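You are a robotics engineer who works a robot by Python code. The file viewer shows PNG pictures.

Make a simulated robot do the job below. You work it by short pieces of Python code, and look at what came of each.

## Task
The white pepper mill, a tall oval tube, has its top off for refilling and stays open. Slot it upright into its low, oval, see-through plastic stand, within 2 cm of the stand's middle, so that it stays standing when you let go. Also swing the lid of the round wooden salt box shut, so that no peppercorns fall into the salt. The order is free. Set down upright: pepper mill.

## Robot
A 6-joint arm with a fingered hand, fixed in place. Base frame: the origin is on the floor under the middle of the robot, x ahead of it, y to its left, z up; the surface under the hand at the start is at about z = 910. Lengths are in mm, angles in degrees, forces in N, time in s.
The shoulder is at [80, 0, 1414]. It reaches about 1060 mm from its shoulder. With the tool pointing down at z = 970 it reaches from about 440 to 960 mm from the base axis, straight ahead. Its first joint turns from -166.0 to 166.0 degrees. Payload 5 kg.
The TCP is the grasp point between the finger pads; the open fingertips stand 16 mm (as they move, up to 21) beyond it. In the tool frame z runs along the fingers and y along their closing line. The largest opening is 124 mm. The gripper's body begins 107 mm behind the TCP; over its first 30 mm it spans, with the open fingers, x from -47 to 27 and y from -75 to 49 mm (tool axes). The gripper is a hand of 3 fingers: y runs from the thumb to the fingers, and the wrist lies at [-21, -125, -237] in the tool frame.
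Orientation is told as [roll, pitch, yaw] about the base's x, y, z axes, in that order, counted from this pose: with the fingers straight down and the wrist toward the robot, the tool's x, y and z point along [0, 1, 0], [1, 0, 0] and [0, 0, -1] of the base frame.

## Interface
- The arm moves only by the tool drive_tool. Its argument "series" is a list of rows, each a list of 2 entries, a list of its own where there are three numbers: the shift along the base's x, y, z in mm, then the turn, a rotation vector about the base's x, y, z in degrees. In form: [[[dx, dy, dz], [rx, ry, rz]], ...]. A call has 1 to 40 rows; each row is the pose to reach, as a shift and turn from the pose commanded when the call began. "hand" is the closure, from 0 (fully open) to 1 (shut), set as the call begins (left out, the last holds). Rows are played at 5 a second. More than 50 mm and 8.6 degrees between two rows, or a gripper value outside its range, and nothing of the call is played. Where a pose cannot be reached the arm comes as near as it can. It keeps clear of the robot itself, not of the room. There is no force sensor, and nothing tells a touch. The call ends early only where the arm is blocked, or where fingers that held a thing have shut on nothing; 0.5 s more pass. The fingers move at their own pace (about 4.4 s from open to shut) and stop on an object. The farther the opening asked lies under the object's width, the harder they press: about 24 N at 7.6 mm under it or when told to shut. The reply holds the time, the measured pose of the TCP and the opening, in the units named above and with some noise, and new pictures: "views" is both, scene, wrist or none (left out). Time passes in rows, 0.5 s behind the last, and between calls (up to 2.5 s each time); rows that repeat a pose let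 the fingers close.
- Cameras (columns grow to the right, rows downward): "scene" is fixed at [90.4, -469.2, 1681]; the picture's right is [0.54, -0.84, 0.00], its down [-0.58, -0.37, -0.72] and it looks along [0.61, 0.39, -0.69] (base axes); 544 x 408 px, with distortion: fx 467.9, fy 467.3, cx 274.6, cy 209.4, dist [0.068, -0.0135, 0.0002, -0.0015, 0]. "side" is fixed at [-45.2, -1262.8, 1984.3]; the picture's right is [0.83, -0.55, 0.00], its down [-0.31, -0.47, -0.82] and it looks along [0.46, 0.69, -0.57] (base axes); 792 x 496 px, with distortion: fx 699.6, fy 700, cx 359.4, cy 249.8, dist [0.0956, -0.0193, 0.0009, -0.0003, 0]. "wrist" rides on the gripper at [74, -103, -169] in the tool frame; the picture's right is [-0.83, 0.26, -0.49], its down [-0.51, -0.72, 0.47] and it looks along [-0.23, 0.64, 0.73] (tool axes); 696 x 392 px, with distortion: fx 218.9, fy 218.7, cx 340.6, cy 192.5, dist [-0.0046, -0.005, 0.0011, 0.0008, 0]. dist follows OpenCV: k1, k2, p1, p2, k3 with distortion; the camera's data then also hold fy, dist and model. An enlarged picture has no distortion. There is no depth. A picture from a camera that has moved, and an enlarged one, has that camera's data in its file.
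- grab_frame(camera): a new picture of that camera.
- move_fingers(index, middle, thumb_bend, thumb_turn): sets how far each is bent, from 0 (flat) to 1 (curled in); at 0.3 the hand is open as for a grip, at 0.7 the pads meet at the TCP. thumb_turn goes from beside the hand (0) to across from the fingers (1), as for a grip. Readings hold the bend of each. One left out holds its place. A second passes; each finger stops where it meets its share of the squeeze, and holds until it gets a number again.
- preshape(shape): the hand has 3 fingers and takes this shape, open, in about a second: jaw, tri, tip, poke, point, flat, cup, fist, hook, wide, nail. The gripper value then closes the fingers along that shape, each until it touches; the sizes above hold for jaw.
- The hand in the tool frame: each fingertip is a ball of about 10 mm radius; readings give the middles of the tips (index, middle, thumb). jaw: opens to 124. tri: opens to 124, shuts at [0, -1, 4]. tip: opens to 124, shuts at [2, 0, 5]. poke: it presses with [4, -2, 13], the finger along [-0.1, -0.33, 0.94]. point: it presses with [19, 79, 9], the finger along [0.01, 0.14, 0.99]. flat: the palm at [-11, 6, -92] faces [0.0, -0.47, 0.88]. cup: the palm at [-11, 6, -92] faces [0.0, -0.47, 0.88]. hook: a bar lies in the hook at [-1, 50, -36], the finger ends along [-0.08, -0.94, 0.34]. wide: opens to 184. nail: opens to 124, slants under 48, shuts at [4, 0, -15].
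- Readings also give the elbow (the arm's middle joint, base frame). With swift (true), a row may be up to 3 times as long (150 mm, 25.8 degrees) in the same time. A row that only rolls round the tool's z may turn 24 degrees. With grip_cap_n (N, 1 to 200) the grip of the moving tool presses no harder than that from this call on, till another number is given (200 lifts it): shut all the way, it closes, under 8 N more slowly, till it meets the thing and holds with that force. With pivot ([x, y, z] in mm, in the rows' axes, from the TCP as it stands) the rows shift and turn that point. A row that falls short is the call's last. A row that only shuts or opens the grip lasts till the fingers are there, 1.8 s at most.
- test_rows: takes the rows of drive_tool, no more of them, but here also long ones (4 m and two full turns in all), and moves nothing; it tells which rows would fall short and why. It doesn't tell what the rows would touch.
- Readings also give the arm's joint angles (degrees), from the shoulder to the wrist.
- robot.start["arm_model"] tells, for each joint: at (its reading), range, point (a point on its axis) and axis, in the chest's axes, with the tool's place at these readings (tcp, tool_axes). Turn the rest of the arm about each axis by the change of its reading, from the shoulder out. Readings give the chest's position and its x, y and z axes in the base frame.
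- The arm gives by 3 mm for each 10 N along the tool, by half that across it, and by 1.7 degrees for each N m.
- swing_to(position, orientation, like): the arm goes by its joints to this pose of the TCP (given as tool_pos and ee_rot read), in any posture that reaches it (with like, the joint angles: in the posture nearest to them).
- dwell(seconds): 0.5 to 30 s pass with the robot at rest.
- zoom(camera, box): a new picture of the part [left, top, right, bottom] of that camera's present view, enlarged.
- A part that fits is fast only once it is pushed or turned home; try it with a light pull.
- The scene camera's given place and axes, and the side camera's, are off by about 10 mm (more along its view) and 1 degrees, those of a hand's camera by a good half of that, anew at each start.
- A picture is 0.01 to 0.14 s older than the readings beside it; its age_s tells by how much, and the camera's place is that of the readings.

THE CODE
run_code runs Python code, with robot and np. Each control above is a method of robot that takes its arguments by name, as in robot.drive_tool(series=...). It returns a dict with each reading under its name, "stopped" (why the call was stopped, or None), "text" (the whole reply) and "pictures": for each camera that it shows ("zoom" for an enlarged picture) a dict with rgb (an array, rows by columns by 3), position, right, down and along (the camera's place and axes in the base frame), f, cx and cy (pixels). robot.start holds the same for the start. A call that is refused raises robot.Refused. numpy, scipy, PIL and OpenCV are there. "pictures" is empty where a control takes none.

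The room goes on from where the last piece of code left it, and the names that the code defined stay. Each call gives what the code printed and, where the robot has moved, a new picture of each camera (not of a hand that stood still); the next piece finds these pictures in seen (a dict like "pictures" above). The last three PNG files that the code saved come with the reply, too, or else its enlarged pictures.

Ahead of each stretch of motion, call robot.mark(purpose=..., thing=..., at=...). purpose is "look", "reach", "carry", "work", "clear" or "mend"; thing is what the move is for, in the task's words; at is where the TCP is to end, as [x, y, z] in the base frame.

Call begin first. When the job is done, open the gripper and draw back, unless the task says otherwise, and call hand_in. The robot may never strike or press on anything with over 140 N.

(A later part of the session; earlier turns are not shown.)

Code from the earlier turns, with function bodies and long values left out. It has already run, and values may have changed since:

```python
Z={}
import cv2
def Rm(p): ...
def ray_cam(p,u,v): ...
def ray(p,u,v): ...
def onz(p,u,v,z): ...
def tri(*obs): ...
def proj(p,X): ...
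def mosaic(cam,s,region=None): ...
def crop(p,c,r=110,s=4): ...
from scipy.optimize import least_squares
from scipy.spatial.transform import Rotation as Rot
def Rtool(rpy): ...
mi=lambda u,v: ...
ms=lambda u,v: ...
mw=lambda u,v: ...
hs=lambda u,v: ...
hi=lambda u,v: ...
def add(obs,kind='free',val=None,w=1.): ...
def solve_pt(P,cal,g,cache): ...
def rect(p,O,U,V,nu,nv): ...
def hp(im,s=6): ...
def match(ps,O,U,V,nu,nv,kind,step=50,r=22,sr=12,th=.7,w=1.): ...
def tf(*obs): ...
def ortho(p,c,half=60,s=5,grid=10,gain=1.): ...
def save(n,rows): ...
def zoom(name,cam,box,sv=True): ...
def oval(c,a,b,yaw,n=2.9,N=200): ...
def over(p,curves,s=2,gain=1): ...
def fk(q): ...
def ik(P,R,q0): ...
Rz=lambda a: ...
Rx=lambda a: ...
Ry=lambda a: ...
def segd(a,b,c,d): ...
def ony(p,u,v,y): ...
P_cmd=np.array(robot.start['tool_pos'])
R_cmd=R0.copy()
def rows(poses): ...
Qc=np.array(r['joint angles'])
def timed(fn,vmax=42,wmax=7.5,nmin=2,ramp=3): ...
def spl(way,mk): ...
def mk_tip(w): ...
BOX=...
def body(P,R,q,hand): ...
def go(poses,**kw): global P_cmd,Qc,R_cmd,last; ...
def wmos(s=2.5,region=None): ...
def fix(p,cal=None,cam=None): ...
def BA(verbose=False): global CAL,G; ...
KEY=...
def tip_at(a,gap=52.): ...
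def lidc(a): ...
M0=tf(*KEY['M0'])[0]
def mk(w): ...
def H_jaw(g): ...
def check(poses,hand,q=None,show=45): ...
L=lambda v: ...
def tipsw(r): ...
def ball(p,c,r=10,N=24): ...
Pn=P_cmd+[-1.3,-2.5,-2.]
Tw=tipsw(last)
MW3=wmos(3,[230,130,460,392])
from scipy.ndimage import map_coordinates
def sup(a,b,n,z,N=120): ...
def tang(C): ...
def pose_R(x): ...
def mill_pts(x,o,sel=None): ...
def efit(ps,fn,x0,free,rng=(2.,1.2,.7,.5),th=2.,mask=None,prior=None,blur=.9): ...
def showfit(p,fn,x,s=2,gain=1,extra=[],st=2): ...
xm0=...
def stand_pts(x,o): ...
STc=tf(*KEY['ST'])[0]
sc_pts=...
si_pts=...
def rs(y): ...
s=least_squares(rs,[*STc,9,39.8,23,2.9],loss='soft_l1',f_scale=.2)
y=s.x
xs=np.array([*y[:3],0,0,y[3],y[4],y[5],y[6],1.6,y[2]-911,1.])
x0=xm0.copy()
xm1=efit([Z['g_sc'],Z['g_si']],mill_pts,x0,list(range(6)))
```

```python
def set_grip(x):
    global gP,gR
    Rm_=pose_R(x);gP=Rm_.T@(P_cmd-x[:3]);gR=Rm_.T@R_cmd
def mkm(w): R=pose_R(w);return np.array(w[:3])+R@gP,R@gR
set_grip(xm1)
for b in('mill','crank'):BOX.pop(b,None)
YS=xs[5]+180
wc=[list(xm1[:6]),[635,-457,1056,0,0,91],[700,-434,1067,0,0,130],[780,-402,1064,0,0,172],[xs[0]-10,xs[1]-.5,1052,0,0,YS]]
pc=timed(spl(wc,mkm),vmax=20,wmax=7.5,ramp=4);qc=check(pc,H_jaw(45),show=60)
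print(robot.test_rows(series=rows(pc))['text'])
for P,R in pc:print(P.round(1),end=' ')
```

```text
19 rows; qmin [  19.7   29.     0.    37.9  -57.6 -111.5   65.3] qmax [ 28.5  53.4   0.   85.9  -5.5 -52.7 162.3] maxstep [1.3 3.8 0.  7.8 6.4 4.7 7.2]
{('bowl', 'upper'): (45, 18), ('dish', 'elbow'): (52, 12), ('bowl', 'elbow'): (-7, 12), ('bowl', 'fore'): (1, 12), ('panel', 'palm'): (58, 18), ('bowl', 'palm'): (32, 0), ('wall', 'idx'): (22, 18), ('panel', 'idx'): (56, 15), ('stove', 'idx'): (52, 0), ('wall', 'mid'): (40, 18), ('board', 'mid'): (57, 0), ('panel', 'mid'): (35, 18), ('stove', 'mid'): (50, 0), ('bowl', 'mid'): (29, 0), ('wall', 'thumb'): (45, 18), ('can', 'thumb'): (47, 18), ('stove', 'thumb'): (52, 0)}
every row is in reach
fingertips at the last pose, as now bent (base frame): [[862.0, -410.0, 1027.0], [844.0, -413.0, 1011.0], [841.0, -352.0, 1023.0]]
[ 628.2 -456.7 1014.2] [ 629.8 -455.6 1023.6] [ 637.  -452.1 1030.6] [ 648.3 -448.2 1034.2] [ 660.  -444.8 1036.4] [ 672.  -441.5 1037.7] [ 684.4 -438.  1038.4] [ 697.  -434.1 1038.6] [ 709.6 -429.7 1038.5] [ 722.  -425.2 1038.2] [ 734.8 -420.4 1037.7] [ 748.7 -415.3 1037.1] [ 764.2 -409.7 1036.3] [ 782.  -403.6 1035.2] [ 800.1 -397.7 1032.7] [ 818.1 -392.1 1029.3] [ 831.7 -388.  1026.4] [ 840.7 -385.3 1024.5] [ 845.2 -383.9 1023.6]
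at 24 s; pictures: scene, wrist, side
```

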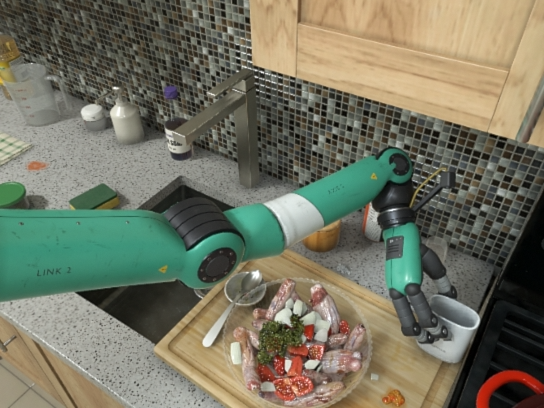

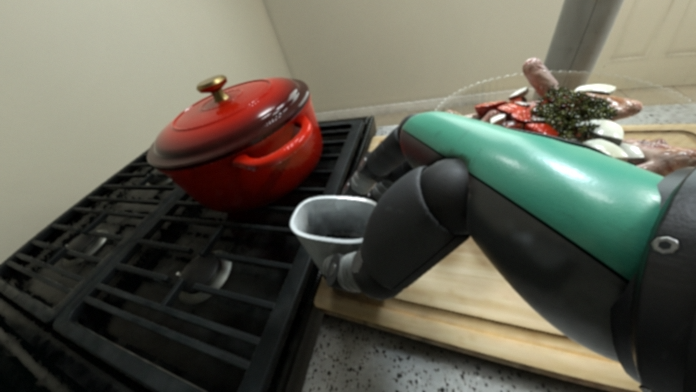

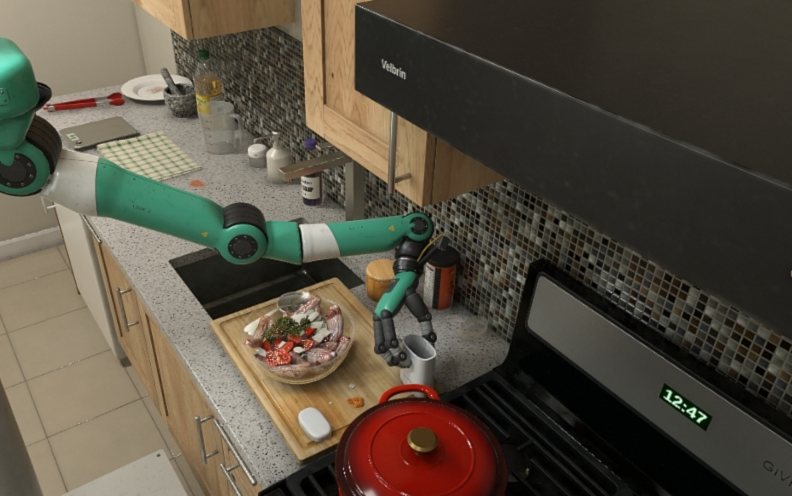

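```python
print(fk(Qc)[2][3],last['elbow'])
wc=[list(xm1[:6]),[637,-457,1058,0,0,92],[730,-440,1088,0,0,128],[808,-410,1086,0,0,167],[xs[0]-10,xs[1]-.5,1052,0,0,YS]]
pc=timed(spl(wc,mkm),vmax=20,wmax=7.5,ramp=4);qc=check(pc,H_jaw(45),show=60)
print(robot.test_rows(series=rows(pc))['text'])
check([mkm([xs[0],xs[1],1029,0,0,YS])],H_jaw(80),qc,show=60)
```

```text
[ 414.11406802 -136.43002336 1205.16371486] [415.2, -134.1, 1207.7]
18 rows; qmin [  19.2   35.     0.    38.2  -57.5 -111.3   65.3] qmax [ 28.5  53.3   0.   78.6  -5.5 -52.7 162. ] maxstep [1.4 2.5 0.  6.6 7.2 4.9 8. ]
{('bowl', 'upper'): (45, 16), ('bowl', 'elbow'): (7, 17), ('bowl', 'fore'): (15, 17), ('panel', 'palm'): (58, 17), ('bowl', 'palm'): (32, 0), ('wall', 'idx'): (22, 17), ('panel', 'idx'): (44, 12), ('stove', 'idx'): (52, 0), ('wall', 'mid'): (40, 17), ('board', 'mid'): (57, 0), ('panel', 'mid'): (35, 17), ('stove', 'mid'): (50, 0), ('bowl', 'mid'): (29, 0), ('wall', 'thumb'): (45, 17), ('can', 'thumb'): (47, 17), ('stove', 'thumb'): (52, 0)}
every row is in reach
fingertips at the last pose, as now bent (base frame): [[862.0, -410.0, 1027.0], [844.0, -413.0, 1011.0], [841.0, -352.0, 1023.0]]
1 rows; qmin [ 28.   36.3   0.   67.7  -6.3 -48.7  66.4] qmax [ 28.   36.3   0.   67.7  -6.3 -48.7  66.4] maxstep 
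{('bowl', 'upper'): (45, 0), ('bowl', 'elbow'): (2, 0), ('bowl', 'fore'): (10, 0), ('panel', 'palm'): (54, 0), ('wall', 'idx'): (9, 0), ('panel', 'idx'): (50, 0), ('wall', 'mid'): (26, 0), ('panel', 'mid'): (24, 0), ('stove', 'mid'): (49, 0), ('wall', 'thumb'): (39, 0), ('can', 'thumb'): (30, 0)}
at 24 s; pictures: scene, wrist, side
```

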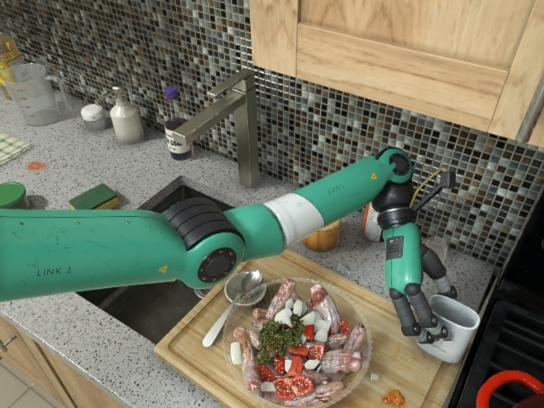

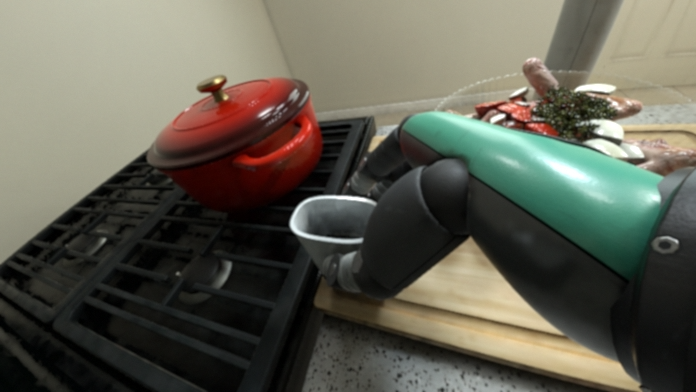

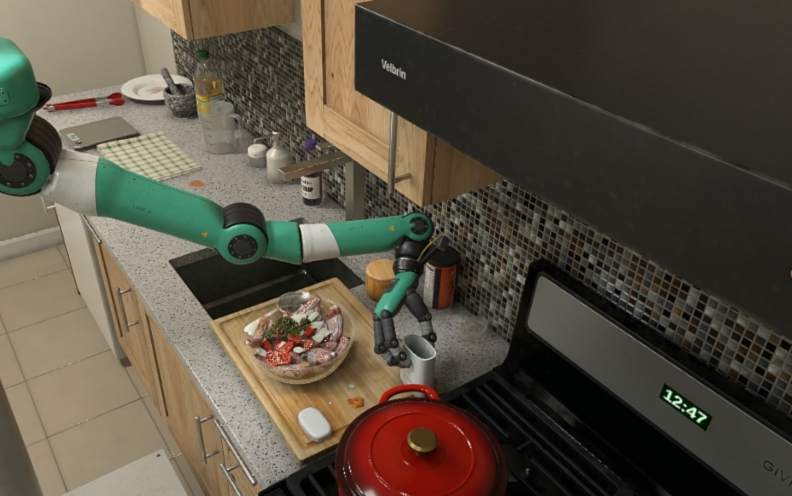

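```python
for a,b in [((955,1320),(930,1115)),((944,1408),(888,1147)),((1085,1330),(985,1130)),((1030,1250),(1003,1099)),((1020,1532),(870,1196)),((1130,1260),(1045,1110)),((1192,1228),(1098,1105))]:print(tf(ms(*a),mi(*b)))
q,_=ik(*mkm([xs[0],xs[1],1029,0,0,YS]),qc);print(fk(q)[2][3:6].round())
p=zoom('arm','side',[190,170,450,330],0);pts=fk(Qc)[2]
save('o1',[[over(p,[ball(p,pts[3],58,40),ball(p,pts[4],45,40),ball(p,(pts[4]+pts[5])/2,45,40),ball(p,pts[5],45,40)],1.5)]])
```

```text
(array([ 433.8, -173. ,  996.7]), [0.3, 0.3])
(array([ 393.3, -198.2, 1007.8]), [0.3, 0.3])
(array([ 444. , -231.3, 1022.7]), [1.1, 1.1])
(array([ 483.1, -176.7,  990.2]), [0.1, 0.1])
(array([ 353.6, -263.2, 1037.8]), [1.1, 1.1])
(array([ 487.9, -225.1, 1013.6]), [0.6, 0.6])
(array([ 517.3, -238.2, 1012.8]), [0.1, 0.1])
[[ 325. -131. 1103.]
 [ 434. -189. 1093.]
 [ 649. -303. 1153.]]
at 24 s; pictures: o1.png
```

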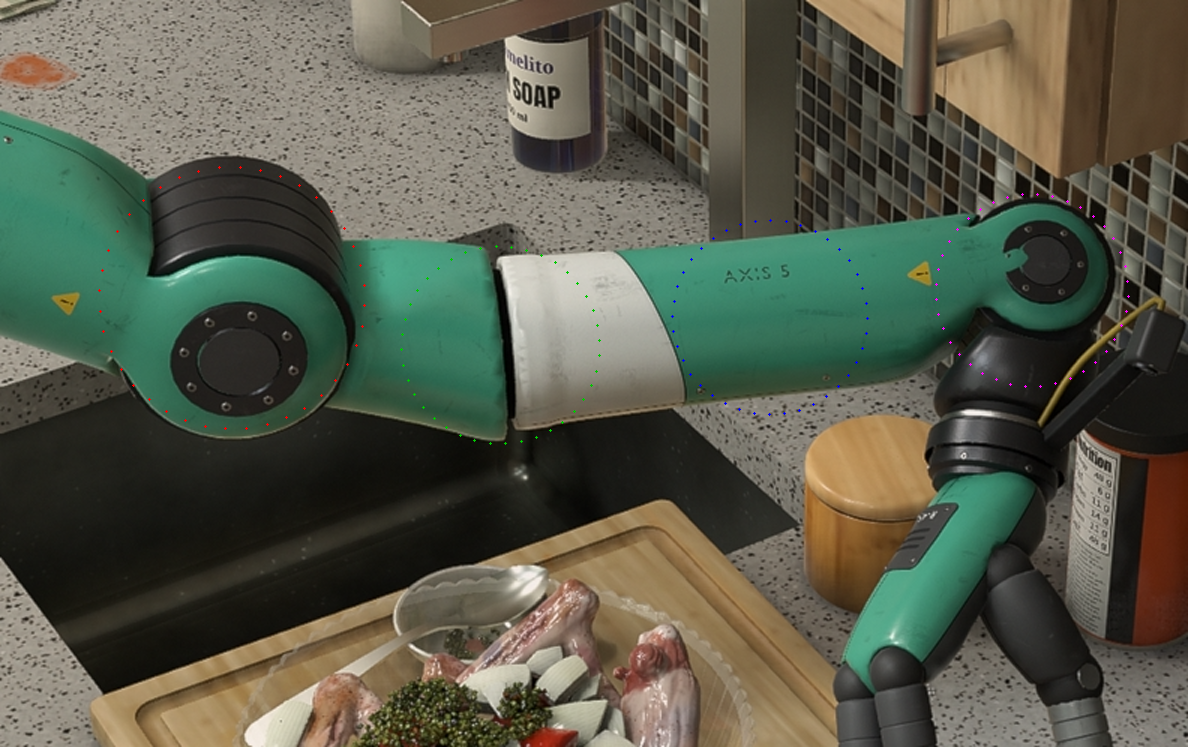

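```python
robot.mark(purpose='carry',thing='pepper mill',at=L(mkm([xs[0],xs[1],1029.4,0,0,YS])[0]))
go(pc)
def look_mill():
    zoom('m_sc','scene',[405,180,490,275],0);zoom('m_si','side',[435,258,520,346],0)
look_mill()
x0=xm1.copy();x0[:6]=wc[-1]
save('o1',[[showfit(Z['m_sc'],mill_pts,x0,2.5)]]);save('o2',[[showfit(Z['m_si'],mill_pts,x0,2)]])
```

```text
clock: 27.7
tool_pos: [844.7, -384.6, 1025.5]
ee_rot: [45.1, -0.3, -77.0]
finger_gap: 41.0
shape: jaw
bend: [0.58, 0.58, 0.57, 1.0]
fingertips: [[7.7, 27.8, 4.7], [-16.0, 29.1, 4.9], [0.2, -34.0, 2.8]]
joint angles: [28.6, 35.6, 0.0, 72.7, -5.5, -52.7, 65.1]
elbow: [319.4, -132.2, 1098.9]
joints allow a turn about the tool's z of: [80.0, -100.0]
chest position: [1.0, -0.8, 1413.5]
chest axes: [[1.0, 0.0, -0.0001], [0.0, 1.0, 0.0001], [0.0001, -0.0001, 1.0]]
stopped None err [-0.5 -0.7  1.9] [-0.28 -0.14  0.  ]
at 28 s; pictures: scene, wrist, side, o1.png, o2.png
```

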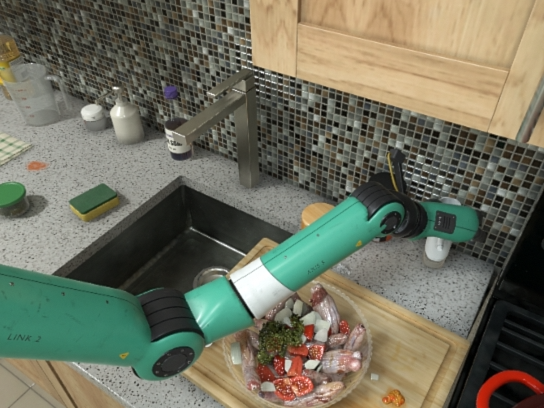

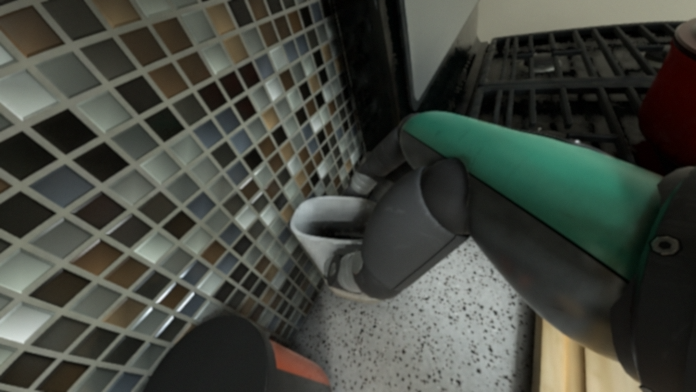

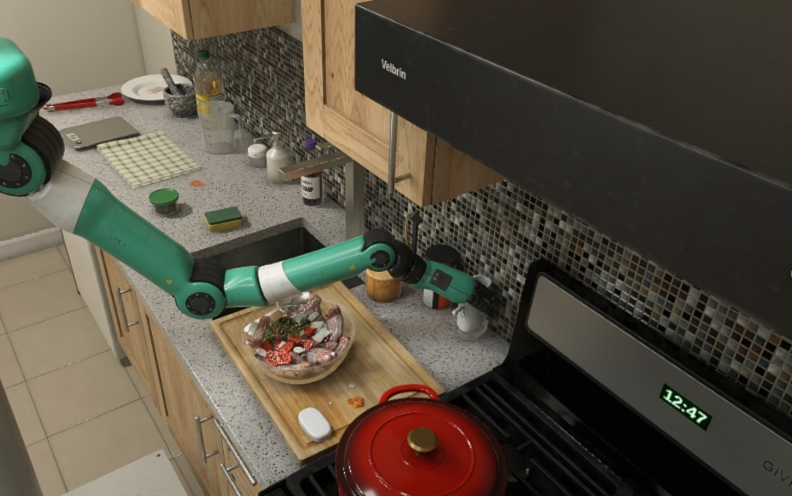

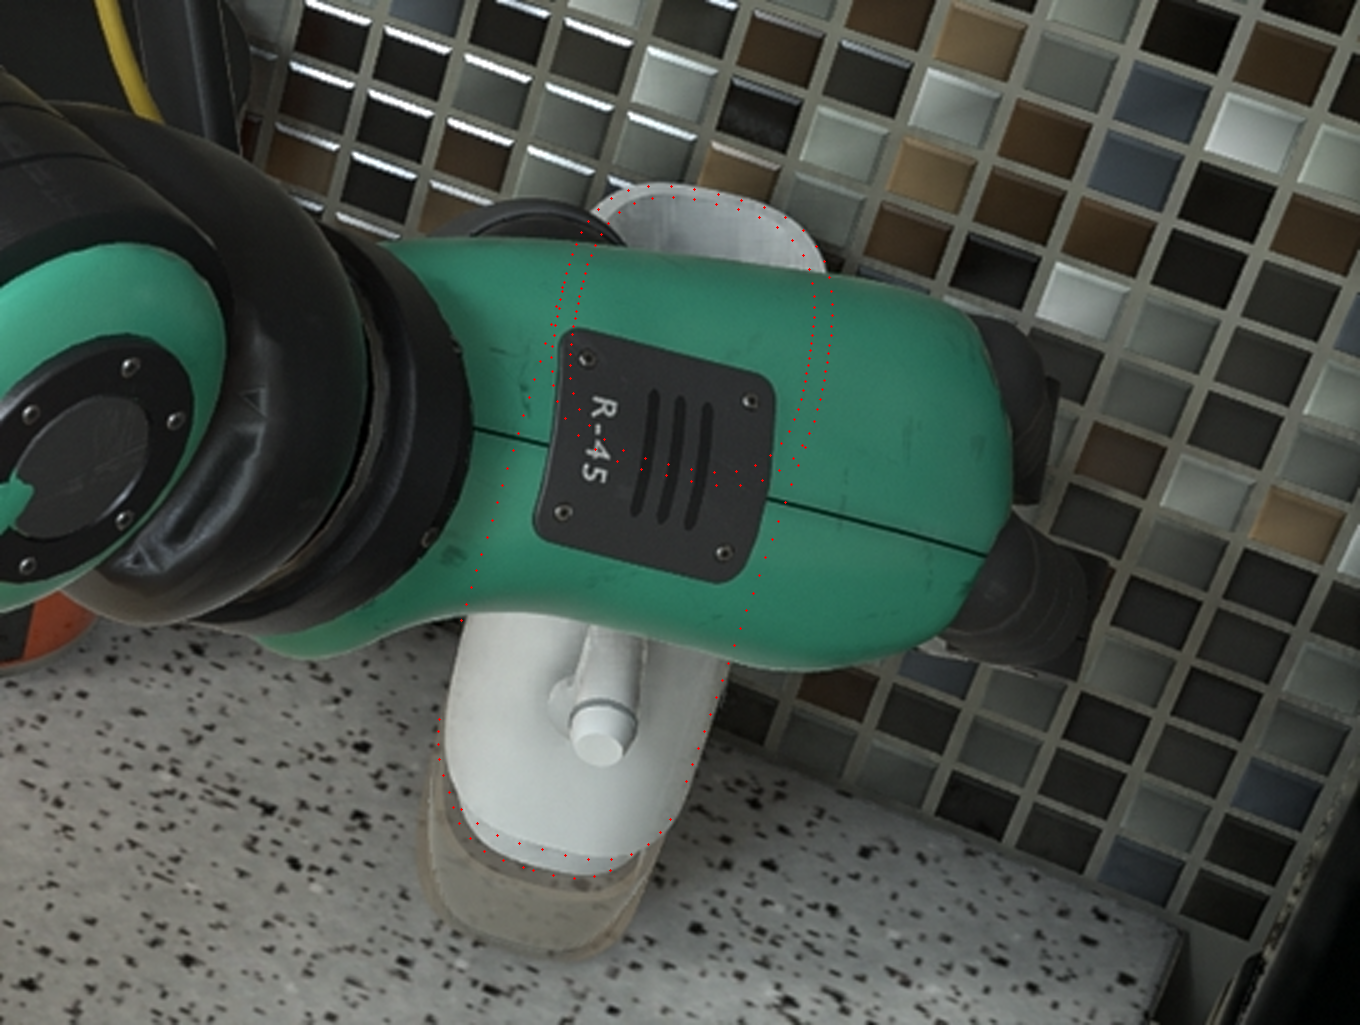

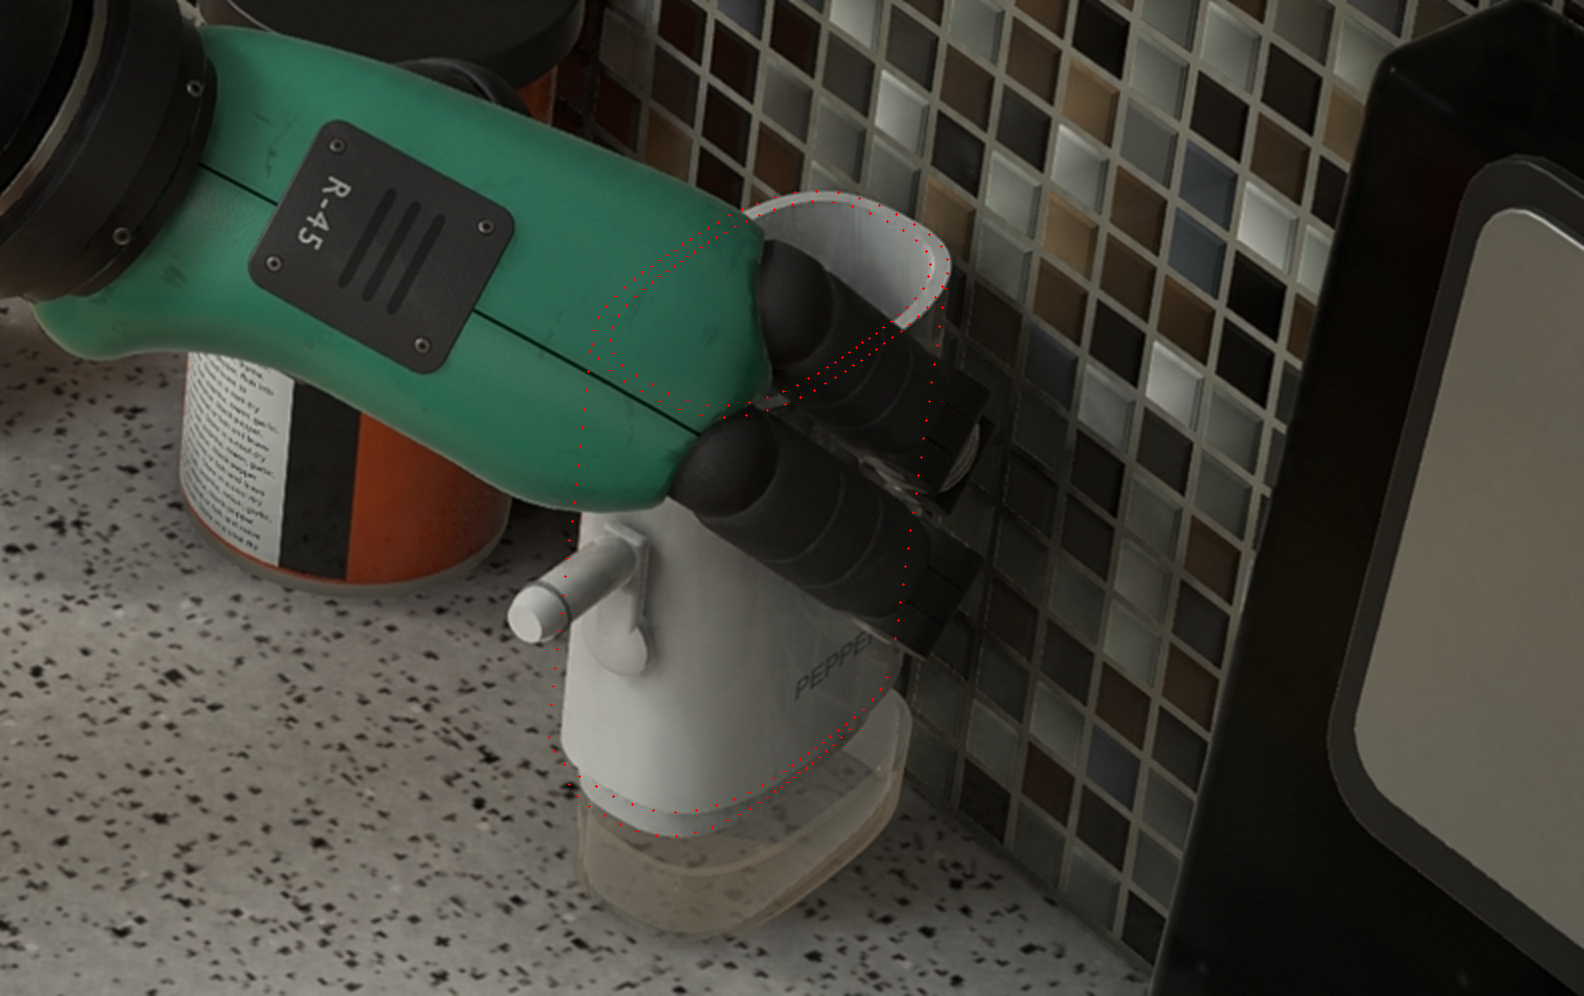

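```python
def polymask(p,poly,s):
    m=np.zeros(p['rgb'].shape[:2],np.uint8);cv2.fillPoly(m,[(np.array(poly)/s).astype(np.int32)],1);return m>0
POLY=[np.array([(400,190),(590,195),(640,245),(900,265),(900,690),(740,670),(560,625),(400,625)]),np.array([(500,150),(750,200),(830,262),(905,320),(1020,370),(1000,670),(900,660),(660,520),(500,520)])]
mk_=[polymask(Z['m_sc'],POLY[0],2.5),polymask(Z['m_si'],POLY[1],2)]
xm2=efit([Z['m_sc'],Z['m_si']],mill_pts,x0,list(range(6)),rng=(2.,1.5,1,.7,.5),mask=mk_,th=1.)
ct0=tf((Z['mill_sc'],89,96),(Z['mill_si'],277,88))[0];ct=tf((Z['m_sc'],598/2.5,748/2.5),(Z['m_si'],527/2,622/2))
print('crank in mill frame',pose_R(xm0).T@(ct0-xm0[:3]),pose_R(xm2).T@(ct[0]-xm2[:3]),ct)
save('o1',[[showfit(Z['m_sc'],mill_pts,xm2,2.5)]]);save('o2',[[showfit(Z['m_si'],mill_pts,xm2,2)]])
MW4=wmos(3,[230,130,460,392])
a=MW3['rgb'][130:560,130:560];b=MW4['rgb'][130:560,130:560]
e=cv2.Canny(cv2.cvtColor(a,cv2.COLOR_RGB2GRAY),30,80);c=b.copy();c[e>0]=[255,0,0]
save('o3',[[cv2.resize(c,None,fx=2.5,fy=2.5)]])
print('foot',xm2[:3]+pose_R(xm2)@[0,0,-108.9],'stand',xs[:6])
```

```text
[ 848.81 -379.19 1050.95   -0.76   -0.26  192.07   40.38   23.42    2.91    3.12   98.73    4.13   10.2 ] n [111, 189] med 0.088
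crank in mill frame [ 73.72632874   0.33072913 -37.07658068] [ 73.5304973    0.1387572  -37.53286405] (array([ 777.1, -395.2, 1013.3]), [0.2, 0.2])
foot [ 849.29546232 -380.62734418  942.05763688] stand [ 856.76704993 -379.41345414  930.73170937    0.            0.           11.51008101]
at 28 s; pictures: o1.png, o2.png, o3.png
```

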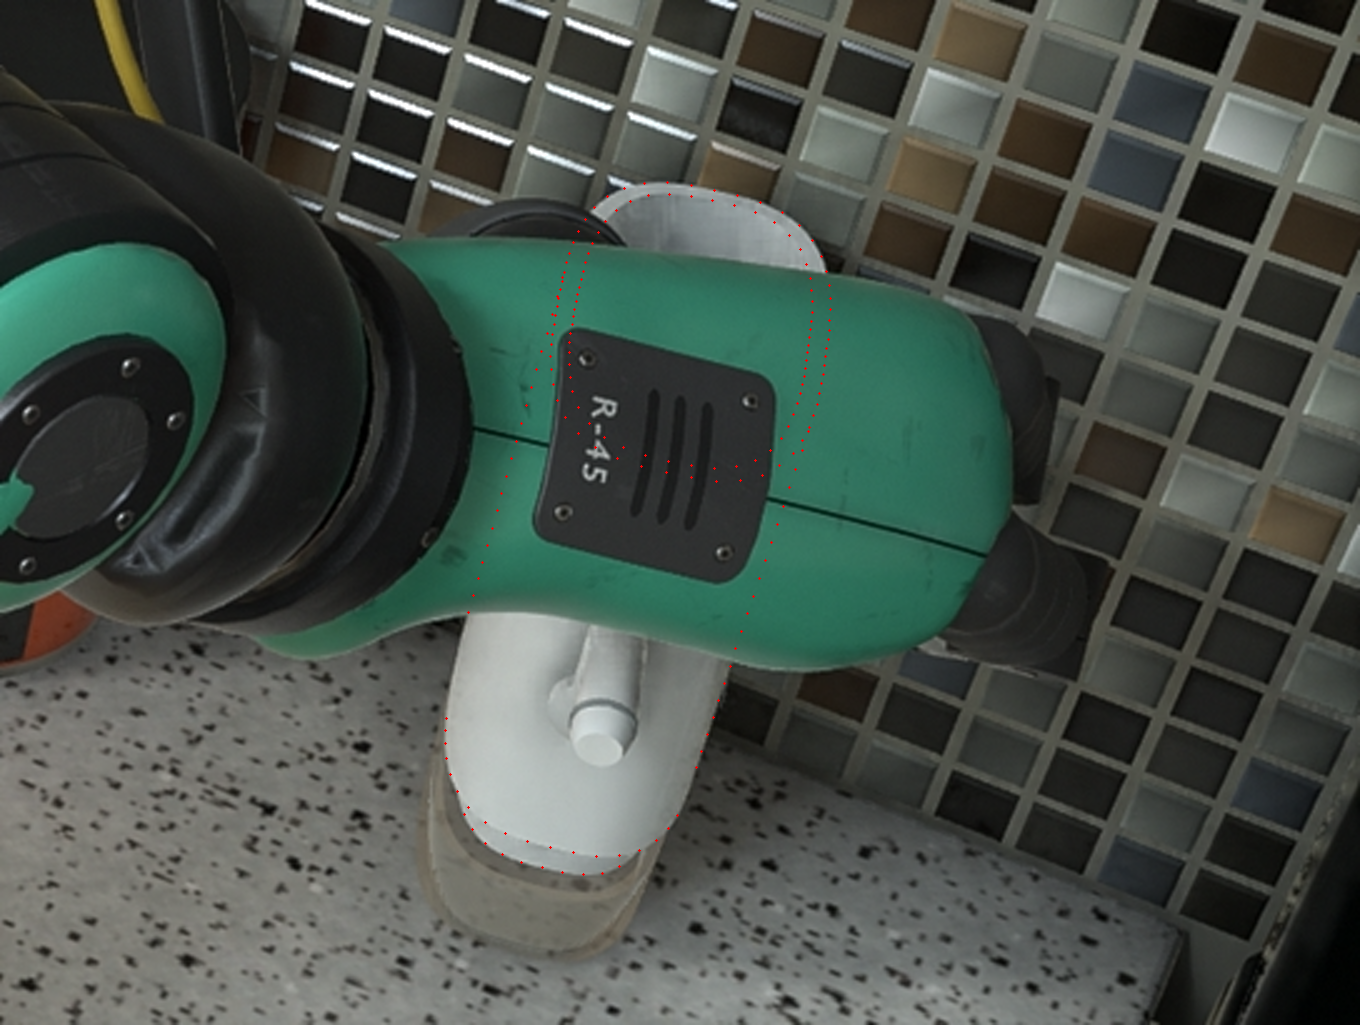

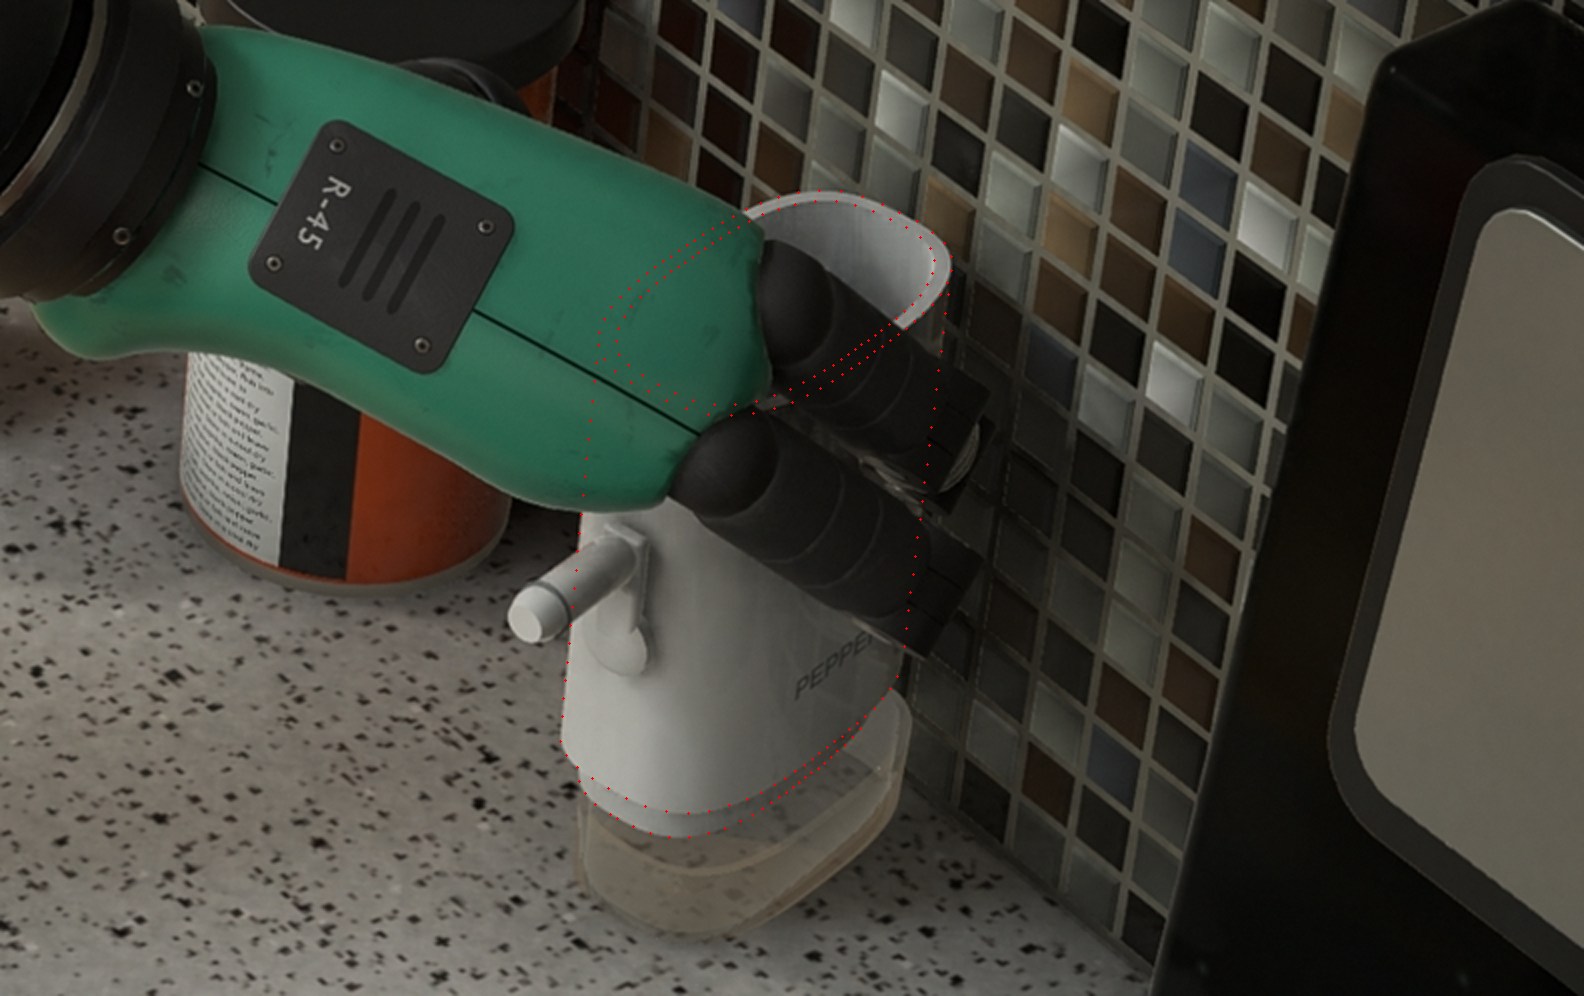

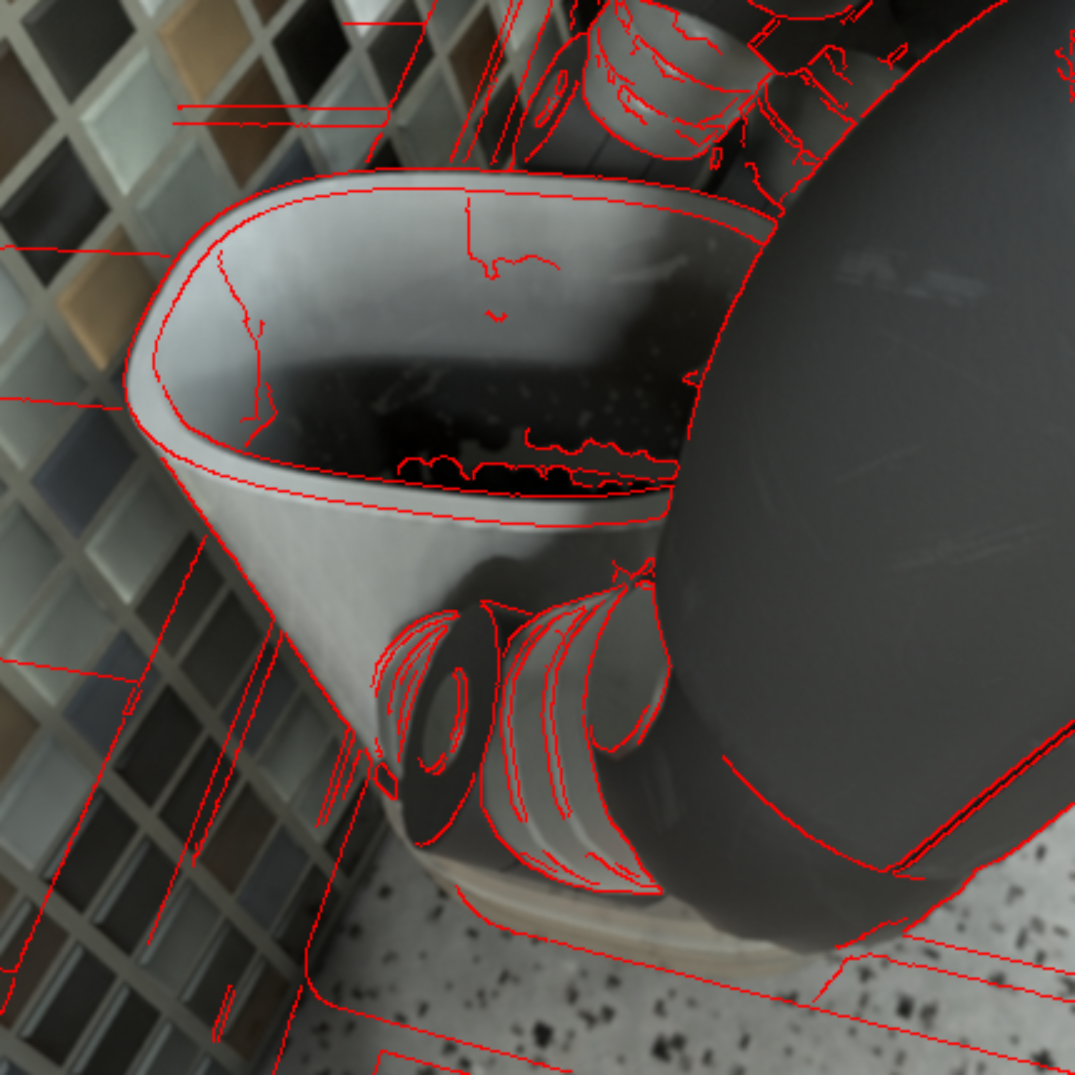

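```python
set_grip(xm2)
def lin(a,b,fr): return [mkm(np.array(a[:6])+(np.array(b[:6])-np.array(a[:6]))*f) for f in fr]
tg=[xs[0]-.5,xs[1],1042.8,0,0,YS]
go(lin(xm2,tg,[.25,.55,.8,.95,1]))
def measure(guess):
    look_mill();x0=xm2.copy();x0[:6]=guess[:6];ms_=[]
    for n,pl,s in(('m_sc',POLY[0],2.5),('m_si',POLY[1],2)):
        d=(proj(fix(Z[n]),x0[:3])-proj(fix(Z[n]),xm2[:3]))[0]*s*1.08;ms_.append(polymask(Z[n],pl+d,s))
    x=efit([Z['m_sc'],Z['m_si']],mill_pts,x0,list(range(6)),rng=(2.,1.5,1,.7,.5),mask=ms_,th=1.)
    print('foot-stand',(x[:3]+pose_R(x)@[0,0,-108.9]-xs[:3]).round(2),'yaw',round(x[5]-YS,2))
    zoom('s_sc','scene',[405,225,465,280],0);zoom('s_si','side',[445,305,505,350],0)
    ex=lambda p:[(lambda X,_,v:X[v][::2])(*stand_pts(xs,fix(p)['position']))]
    save('o1',[[showfit(Z['s_sc'],mill_pts,x,2.5,1.5,ex(Z['s_sc']))]]);save('o2',[[showfit(Z['s_si'],mill_pts,x,2,1.5,ex(Z['s_si']))]]);save('o3',[[showfit(Z['m_si'],mill_pts,x,1.5)]])
    return x
xm3=measure(tg)
```

```text
clock: 29.0
tool_pos: [853.3, -384.7, 1016.7]
ee_rot: [44.8, 0.6, -77.4]
finger_gap: 41.0
shape: jaw
bend: [0.58, 0.58, 0.57, 1.0]
fingertips: [[7.7, 27.8, 4.7], [-16.0, 29.1, 4.9], [0.2, -34.0, 2.8]]
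joint angles: [28.1, 36.8, 0.0, 69.8, -6.2, -51.9, 66.6]
elbow: [329.9, -132.4, 1105.4]
joints allow a turn about the tool's z of: [80.0, -100.0]
chest position: [1.1, -0.7, 1413.5]
chest axes: [[1.0, 0.0, -0.0002], [0.0, 1.0, 0.0001], [0.0002, -0.0001, 1.0]]
stopped None err [ 0.8 -1.   1.3] [-0.23  0.1   0.17]
[ 857.16 -378.06 1042.09    0.13    0.22  191.65   40.38   23.42    2.91    3.12   98.73    4.13   10.2 ] n [110, 185] med 0.091
foot-stand [-0.04  1.6   2.46] yaw 0.14
at 29 s; pictures: scene, wrist, side, o1.png, o2.png, o3.png
```

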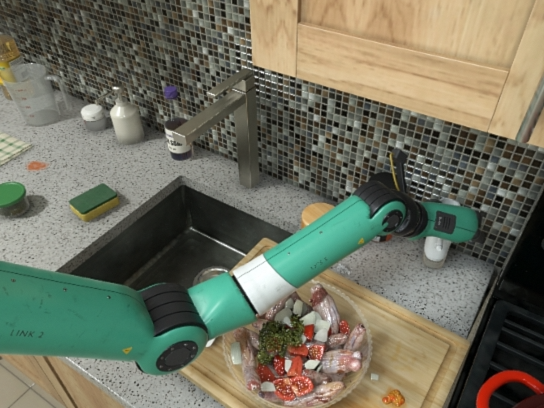

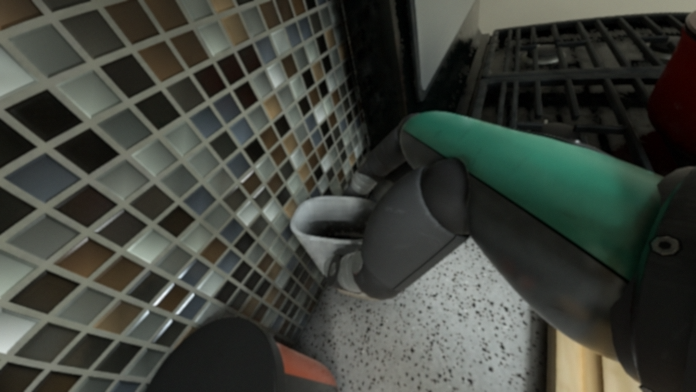

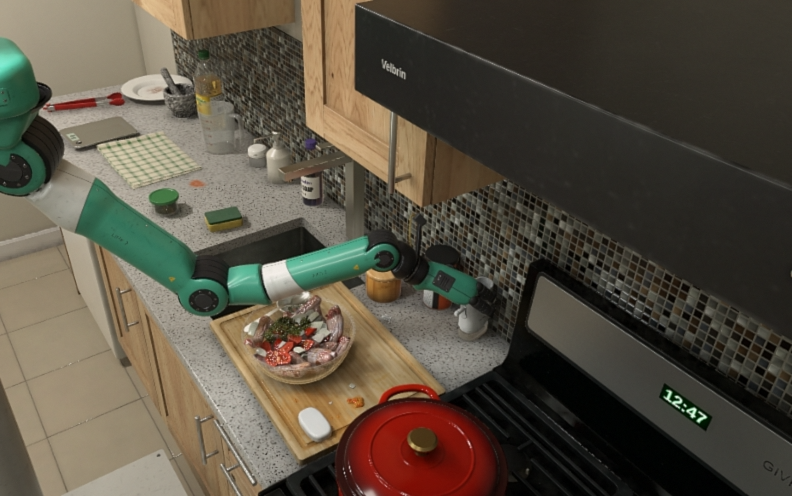

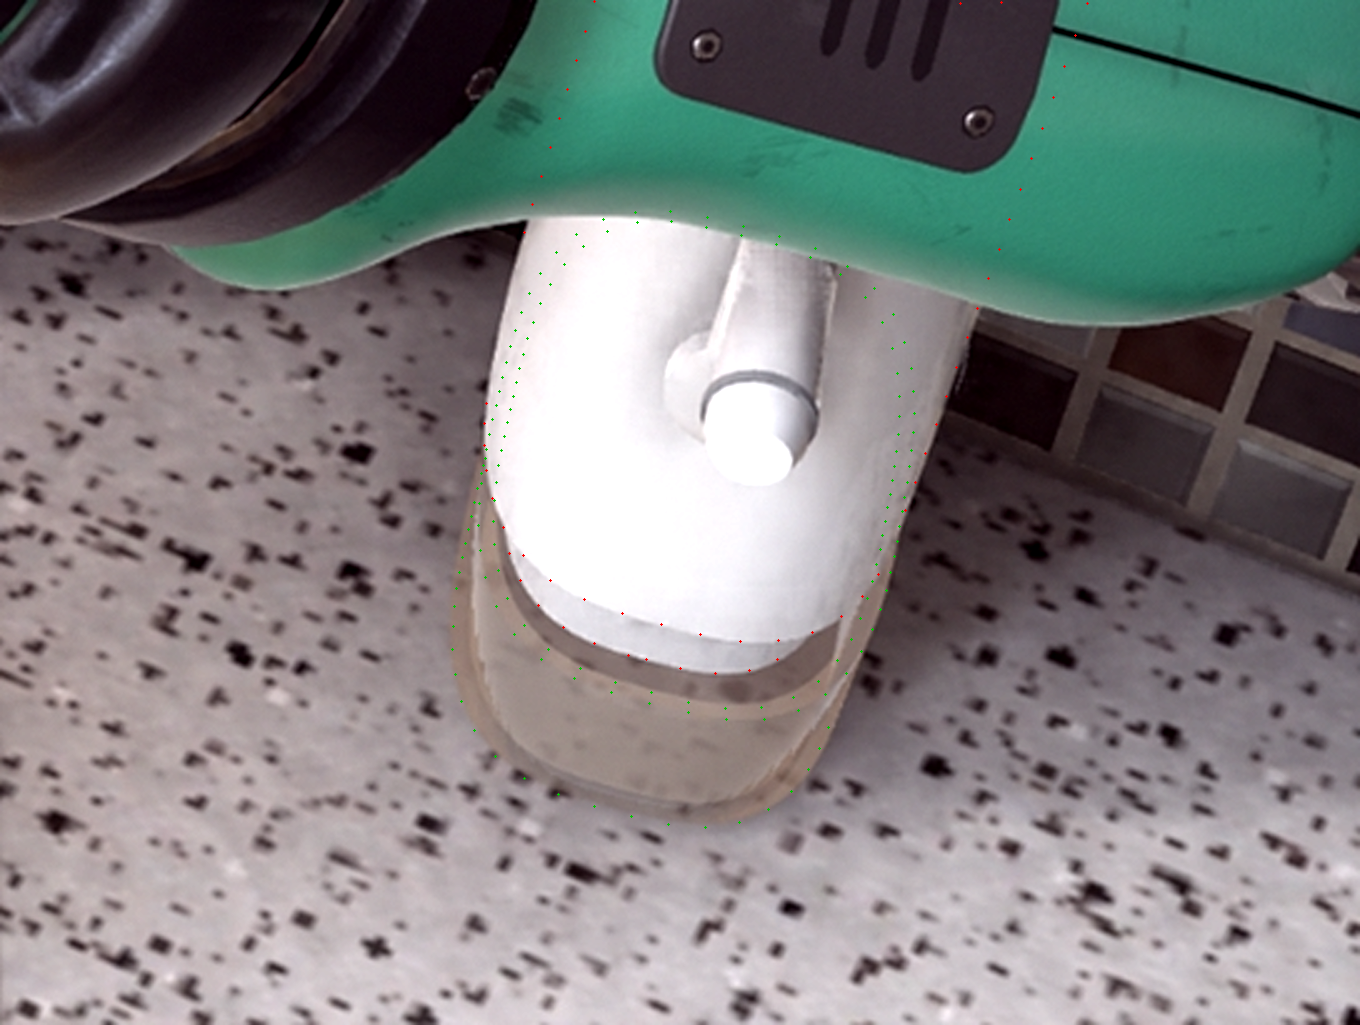

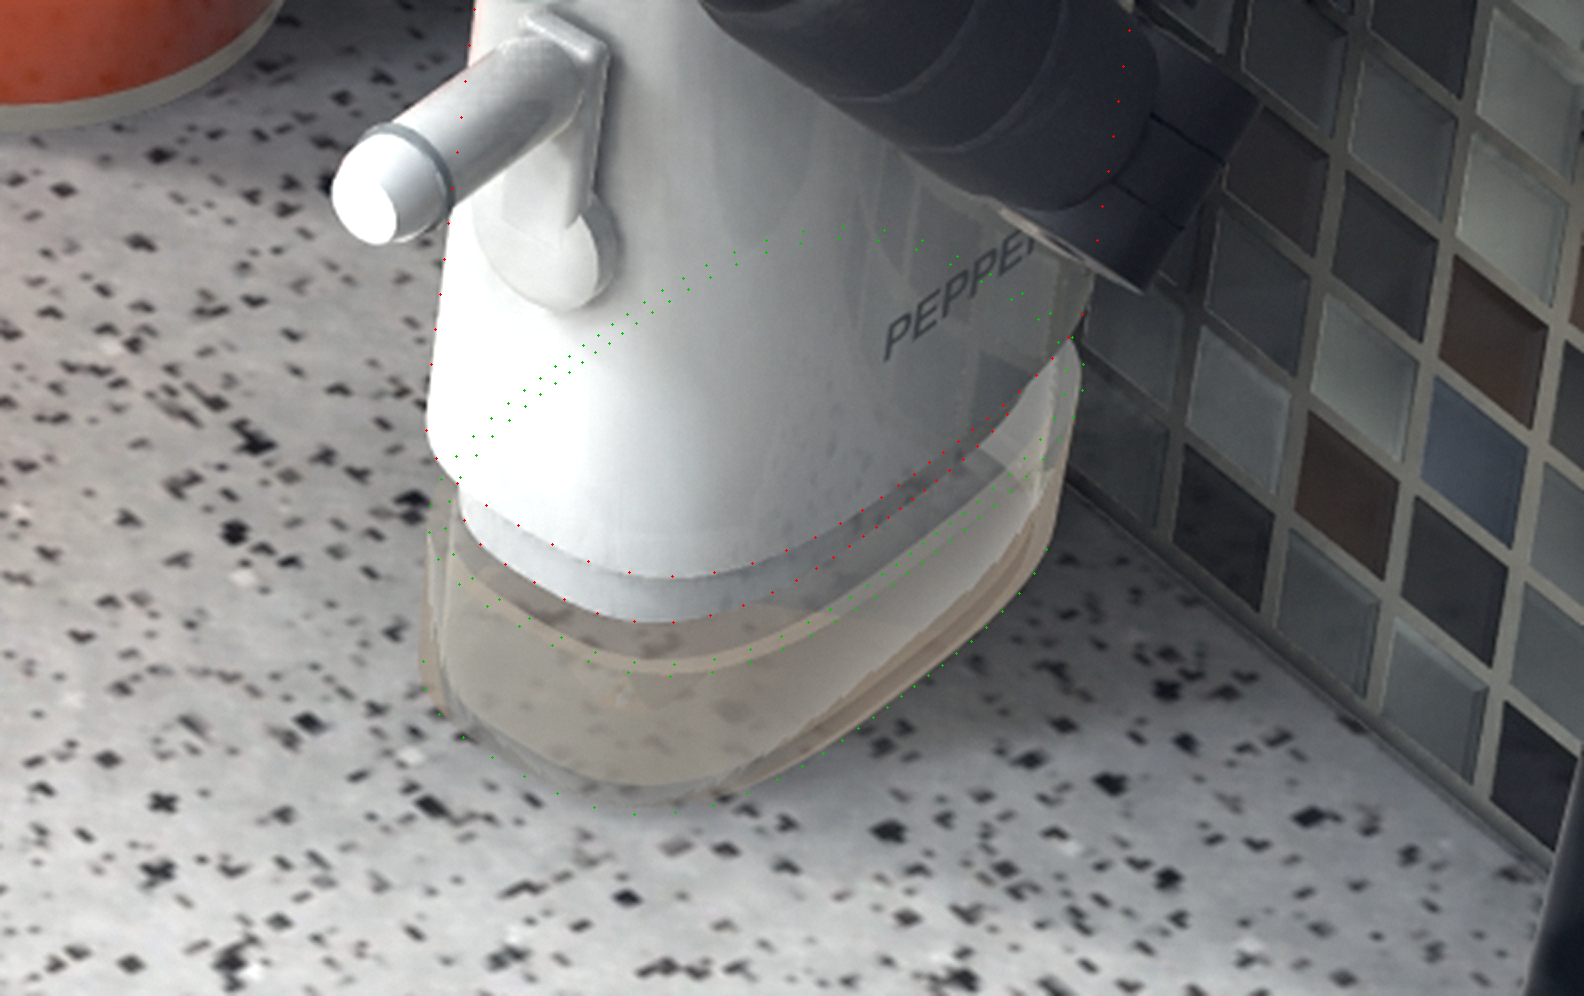

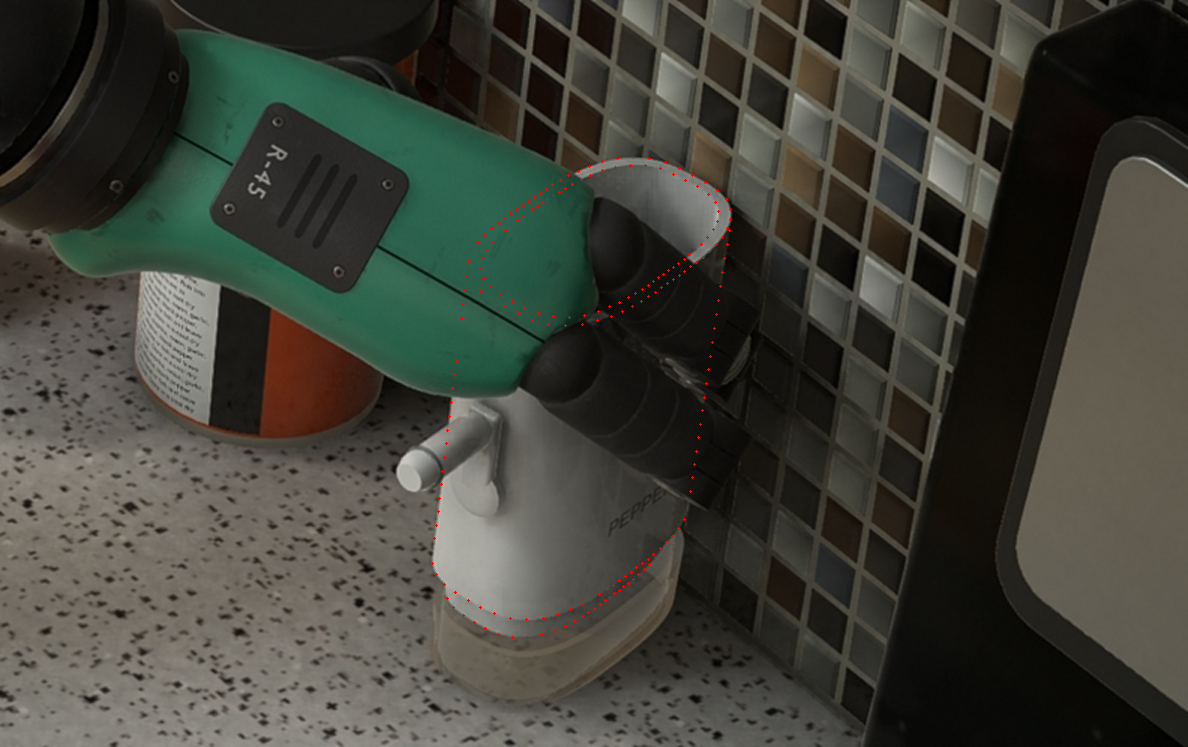

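```python
d=[(-.1,-.8,-.4),(-.15,-1.35,-1.),(-.15,-1.45,-2.),(-.15,-1.45,-3.5),(-.15,-1.45,-5.2),(-.15,-1.45,-6.8),(-.15,-1.45,-7.8)]
go([(P_cmd+np.array(v),R_cmd) for v in d])
g=xm3.copy();g[:3]+=d[-1];xm4=measure(g)
```

```text
clock: 30.6
tool_pos: [852.7, -385.8, 1013.2]
ee_rot: [45.0, 0.4, -77.4]
finger_gap: 41.0
shape: jaw
bend: [0.58, 0.58, 0.57, 1.0]
fingertips: [[7.7, 27.8, 4.7], [-15.3, 28.3, 4.1], [1.1, -33.3, 2.4]]
joint angles: [28.2, 36.8, 0.0, 69.0, -6.1, -50.9, 66.5]
elbow: [328.1, -133.4, 1106.9]
joints allow a turn about the tool's z of: [70.0, -90.0]
chest position: [0.6, -0.5, 1413.5]
chest axes: [[1.0, 0.0, 0.0002], [0.0, 1.0, -0.0001], [-0.0002, 0.0001, 1.0]]
stopped None err [ 0.4 -0.6  5.6] [-0.38 -0.14  0.17]
[ 852.71 -381.61 1037.23    1.4    -3.45  191.63   40.38   23.42    2.91    3.12   98.73    4.13   10.2 ] n [71, 115] med 0.248
foot-stand [ 2.51  0.46 -2.18] yaw 0.12
at 31 s; pictures: scene, wrist, side, o1.png, o2.png, o3.png
```

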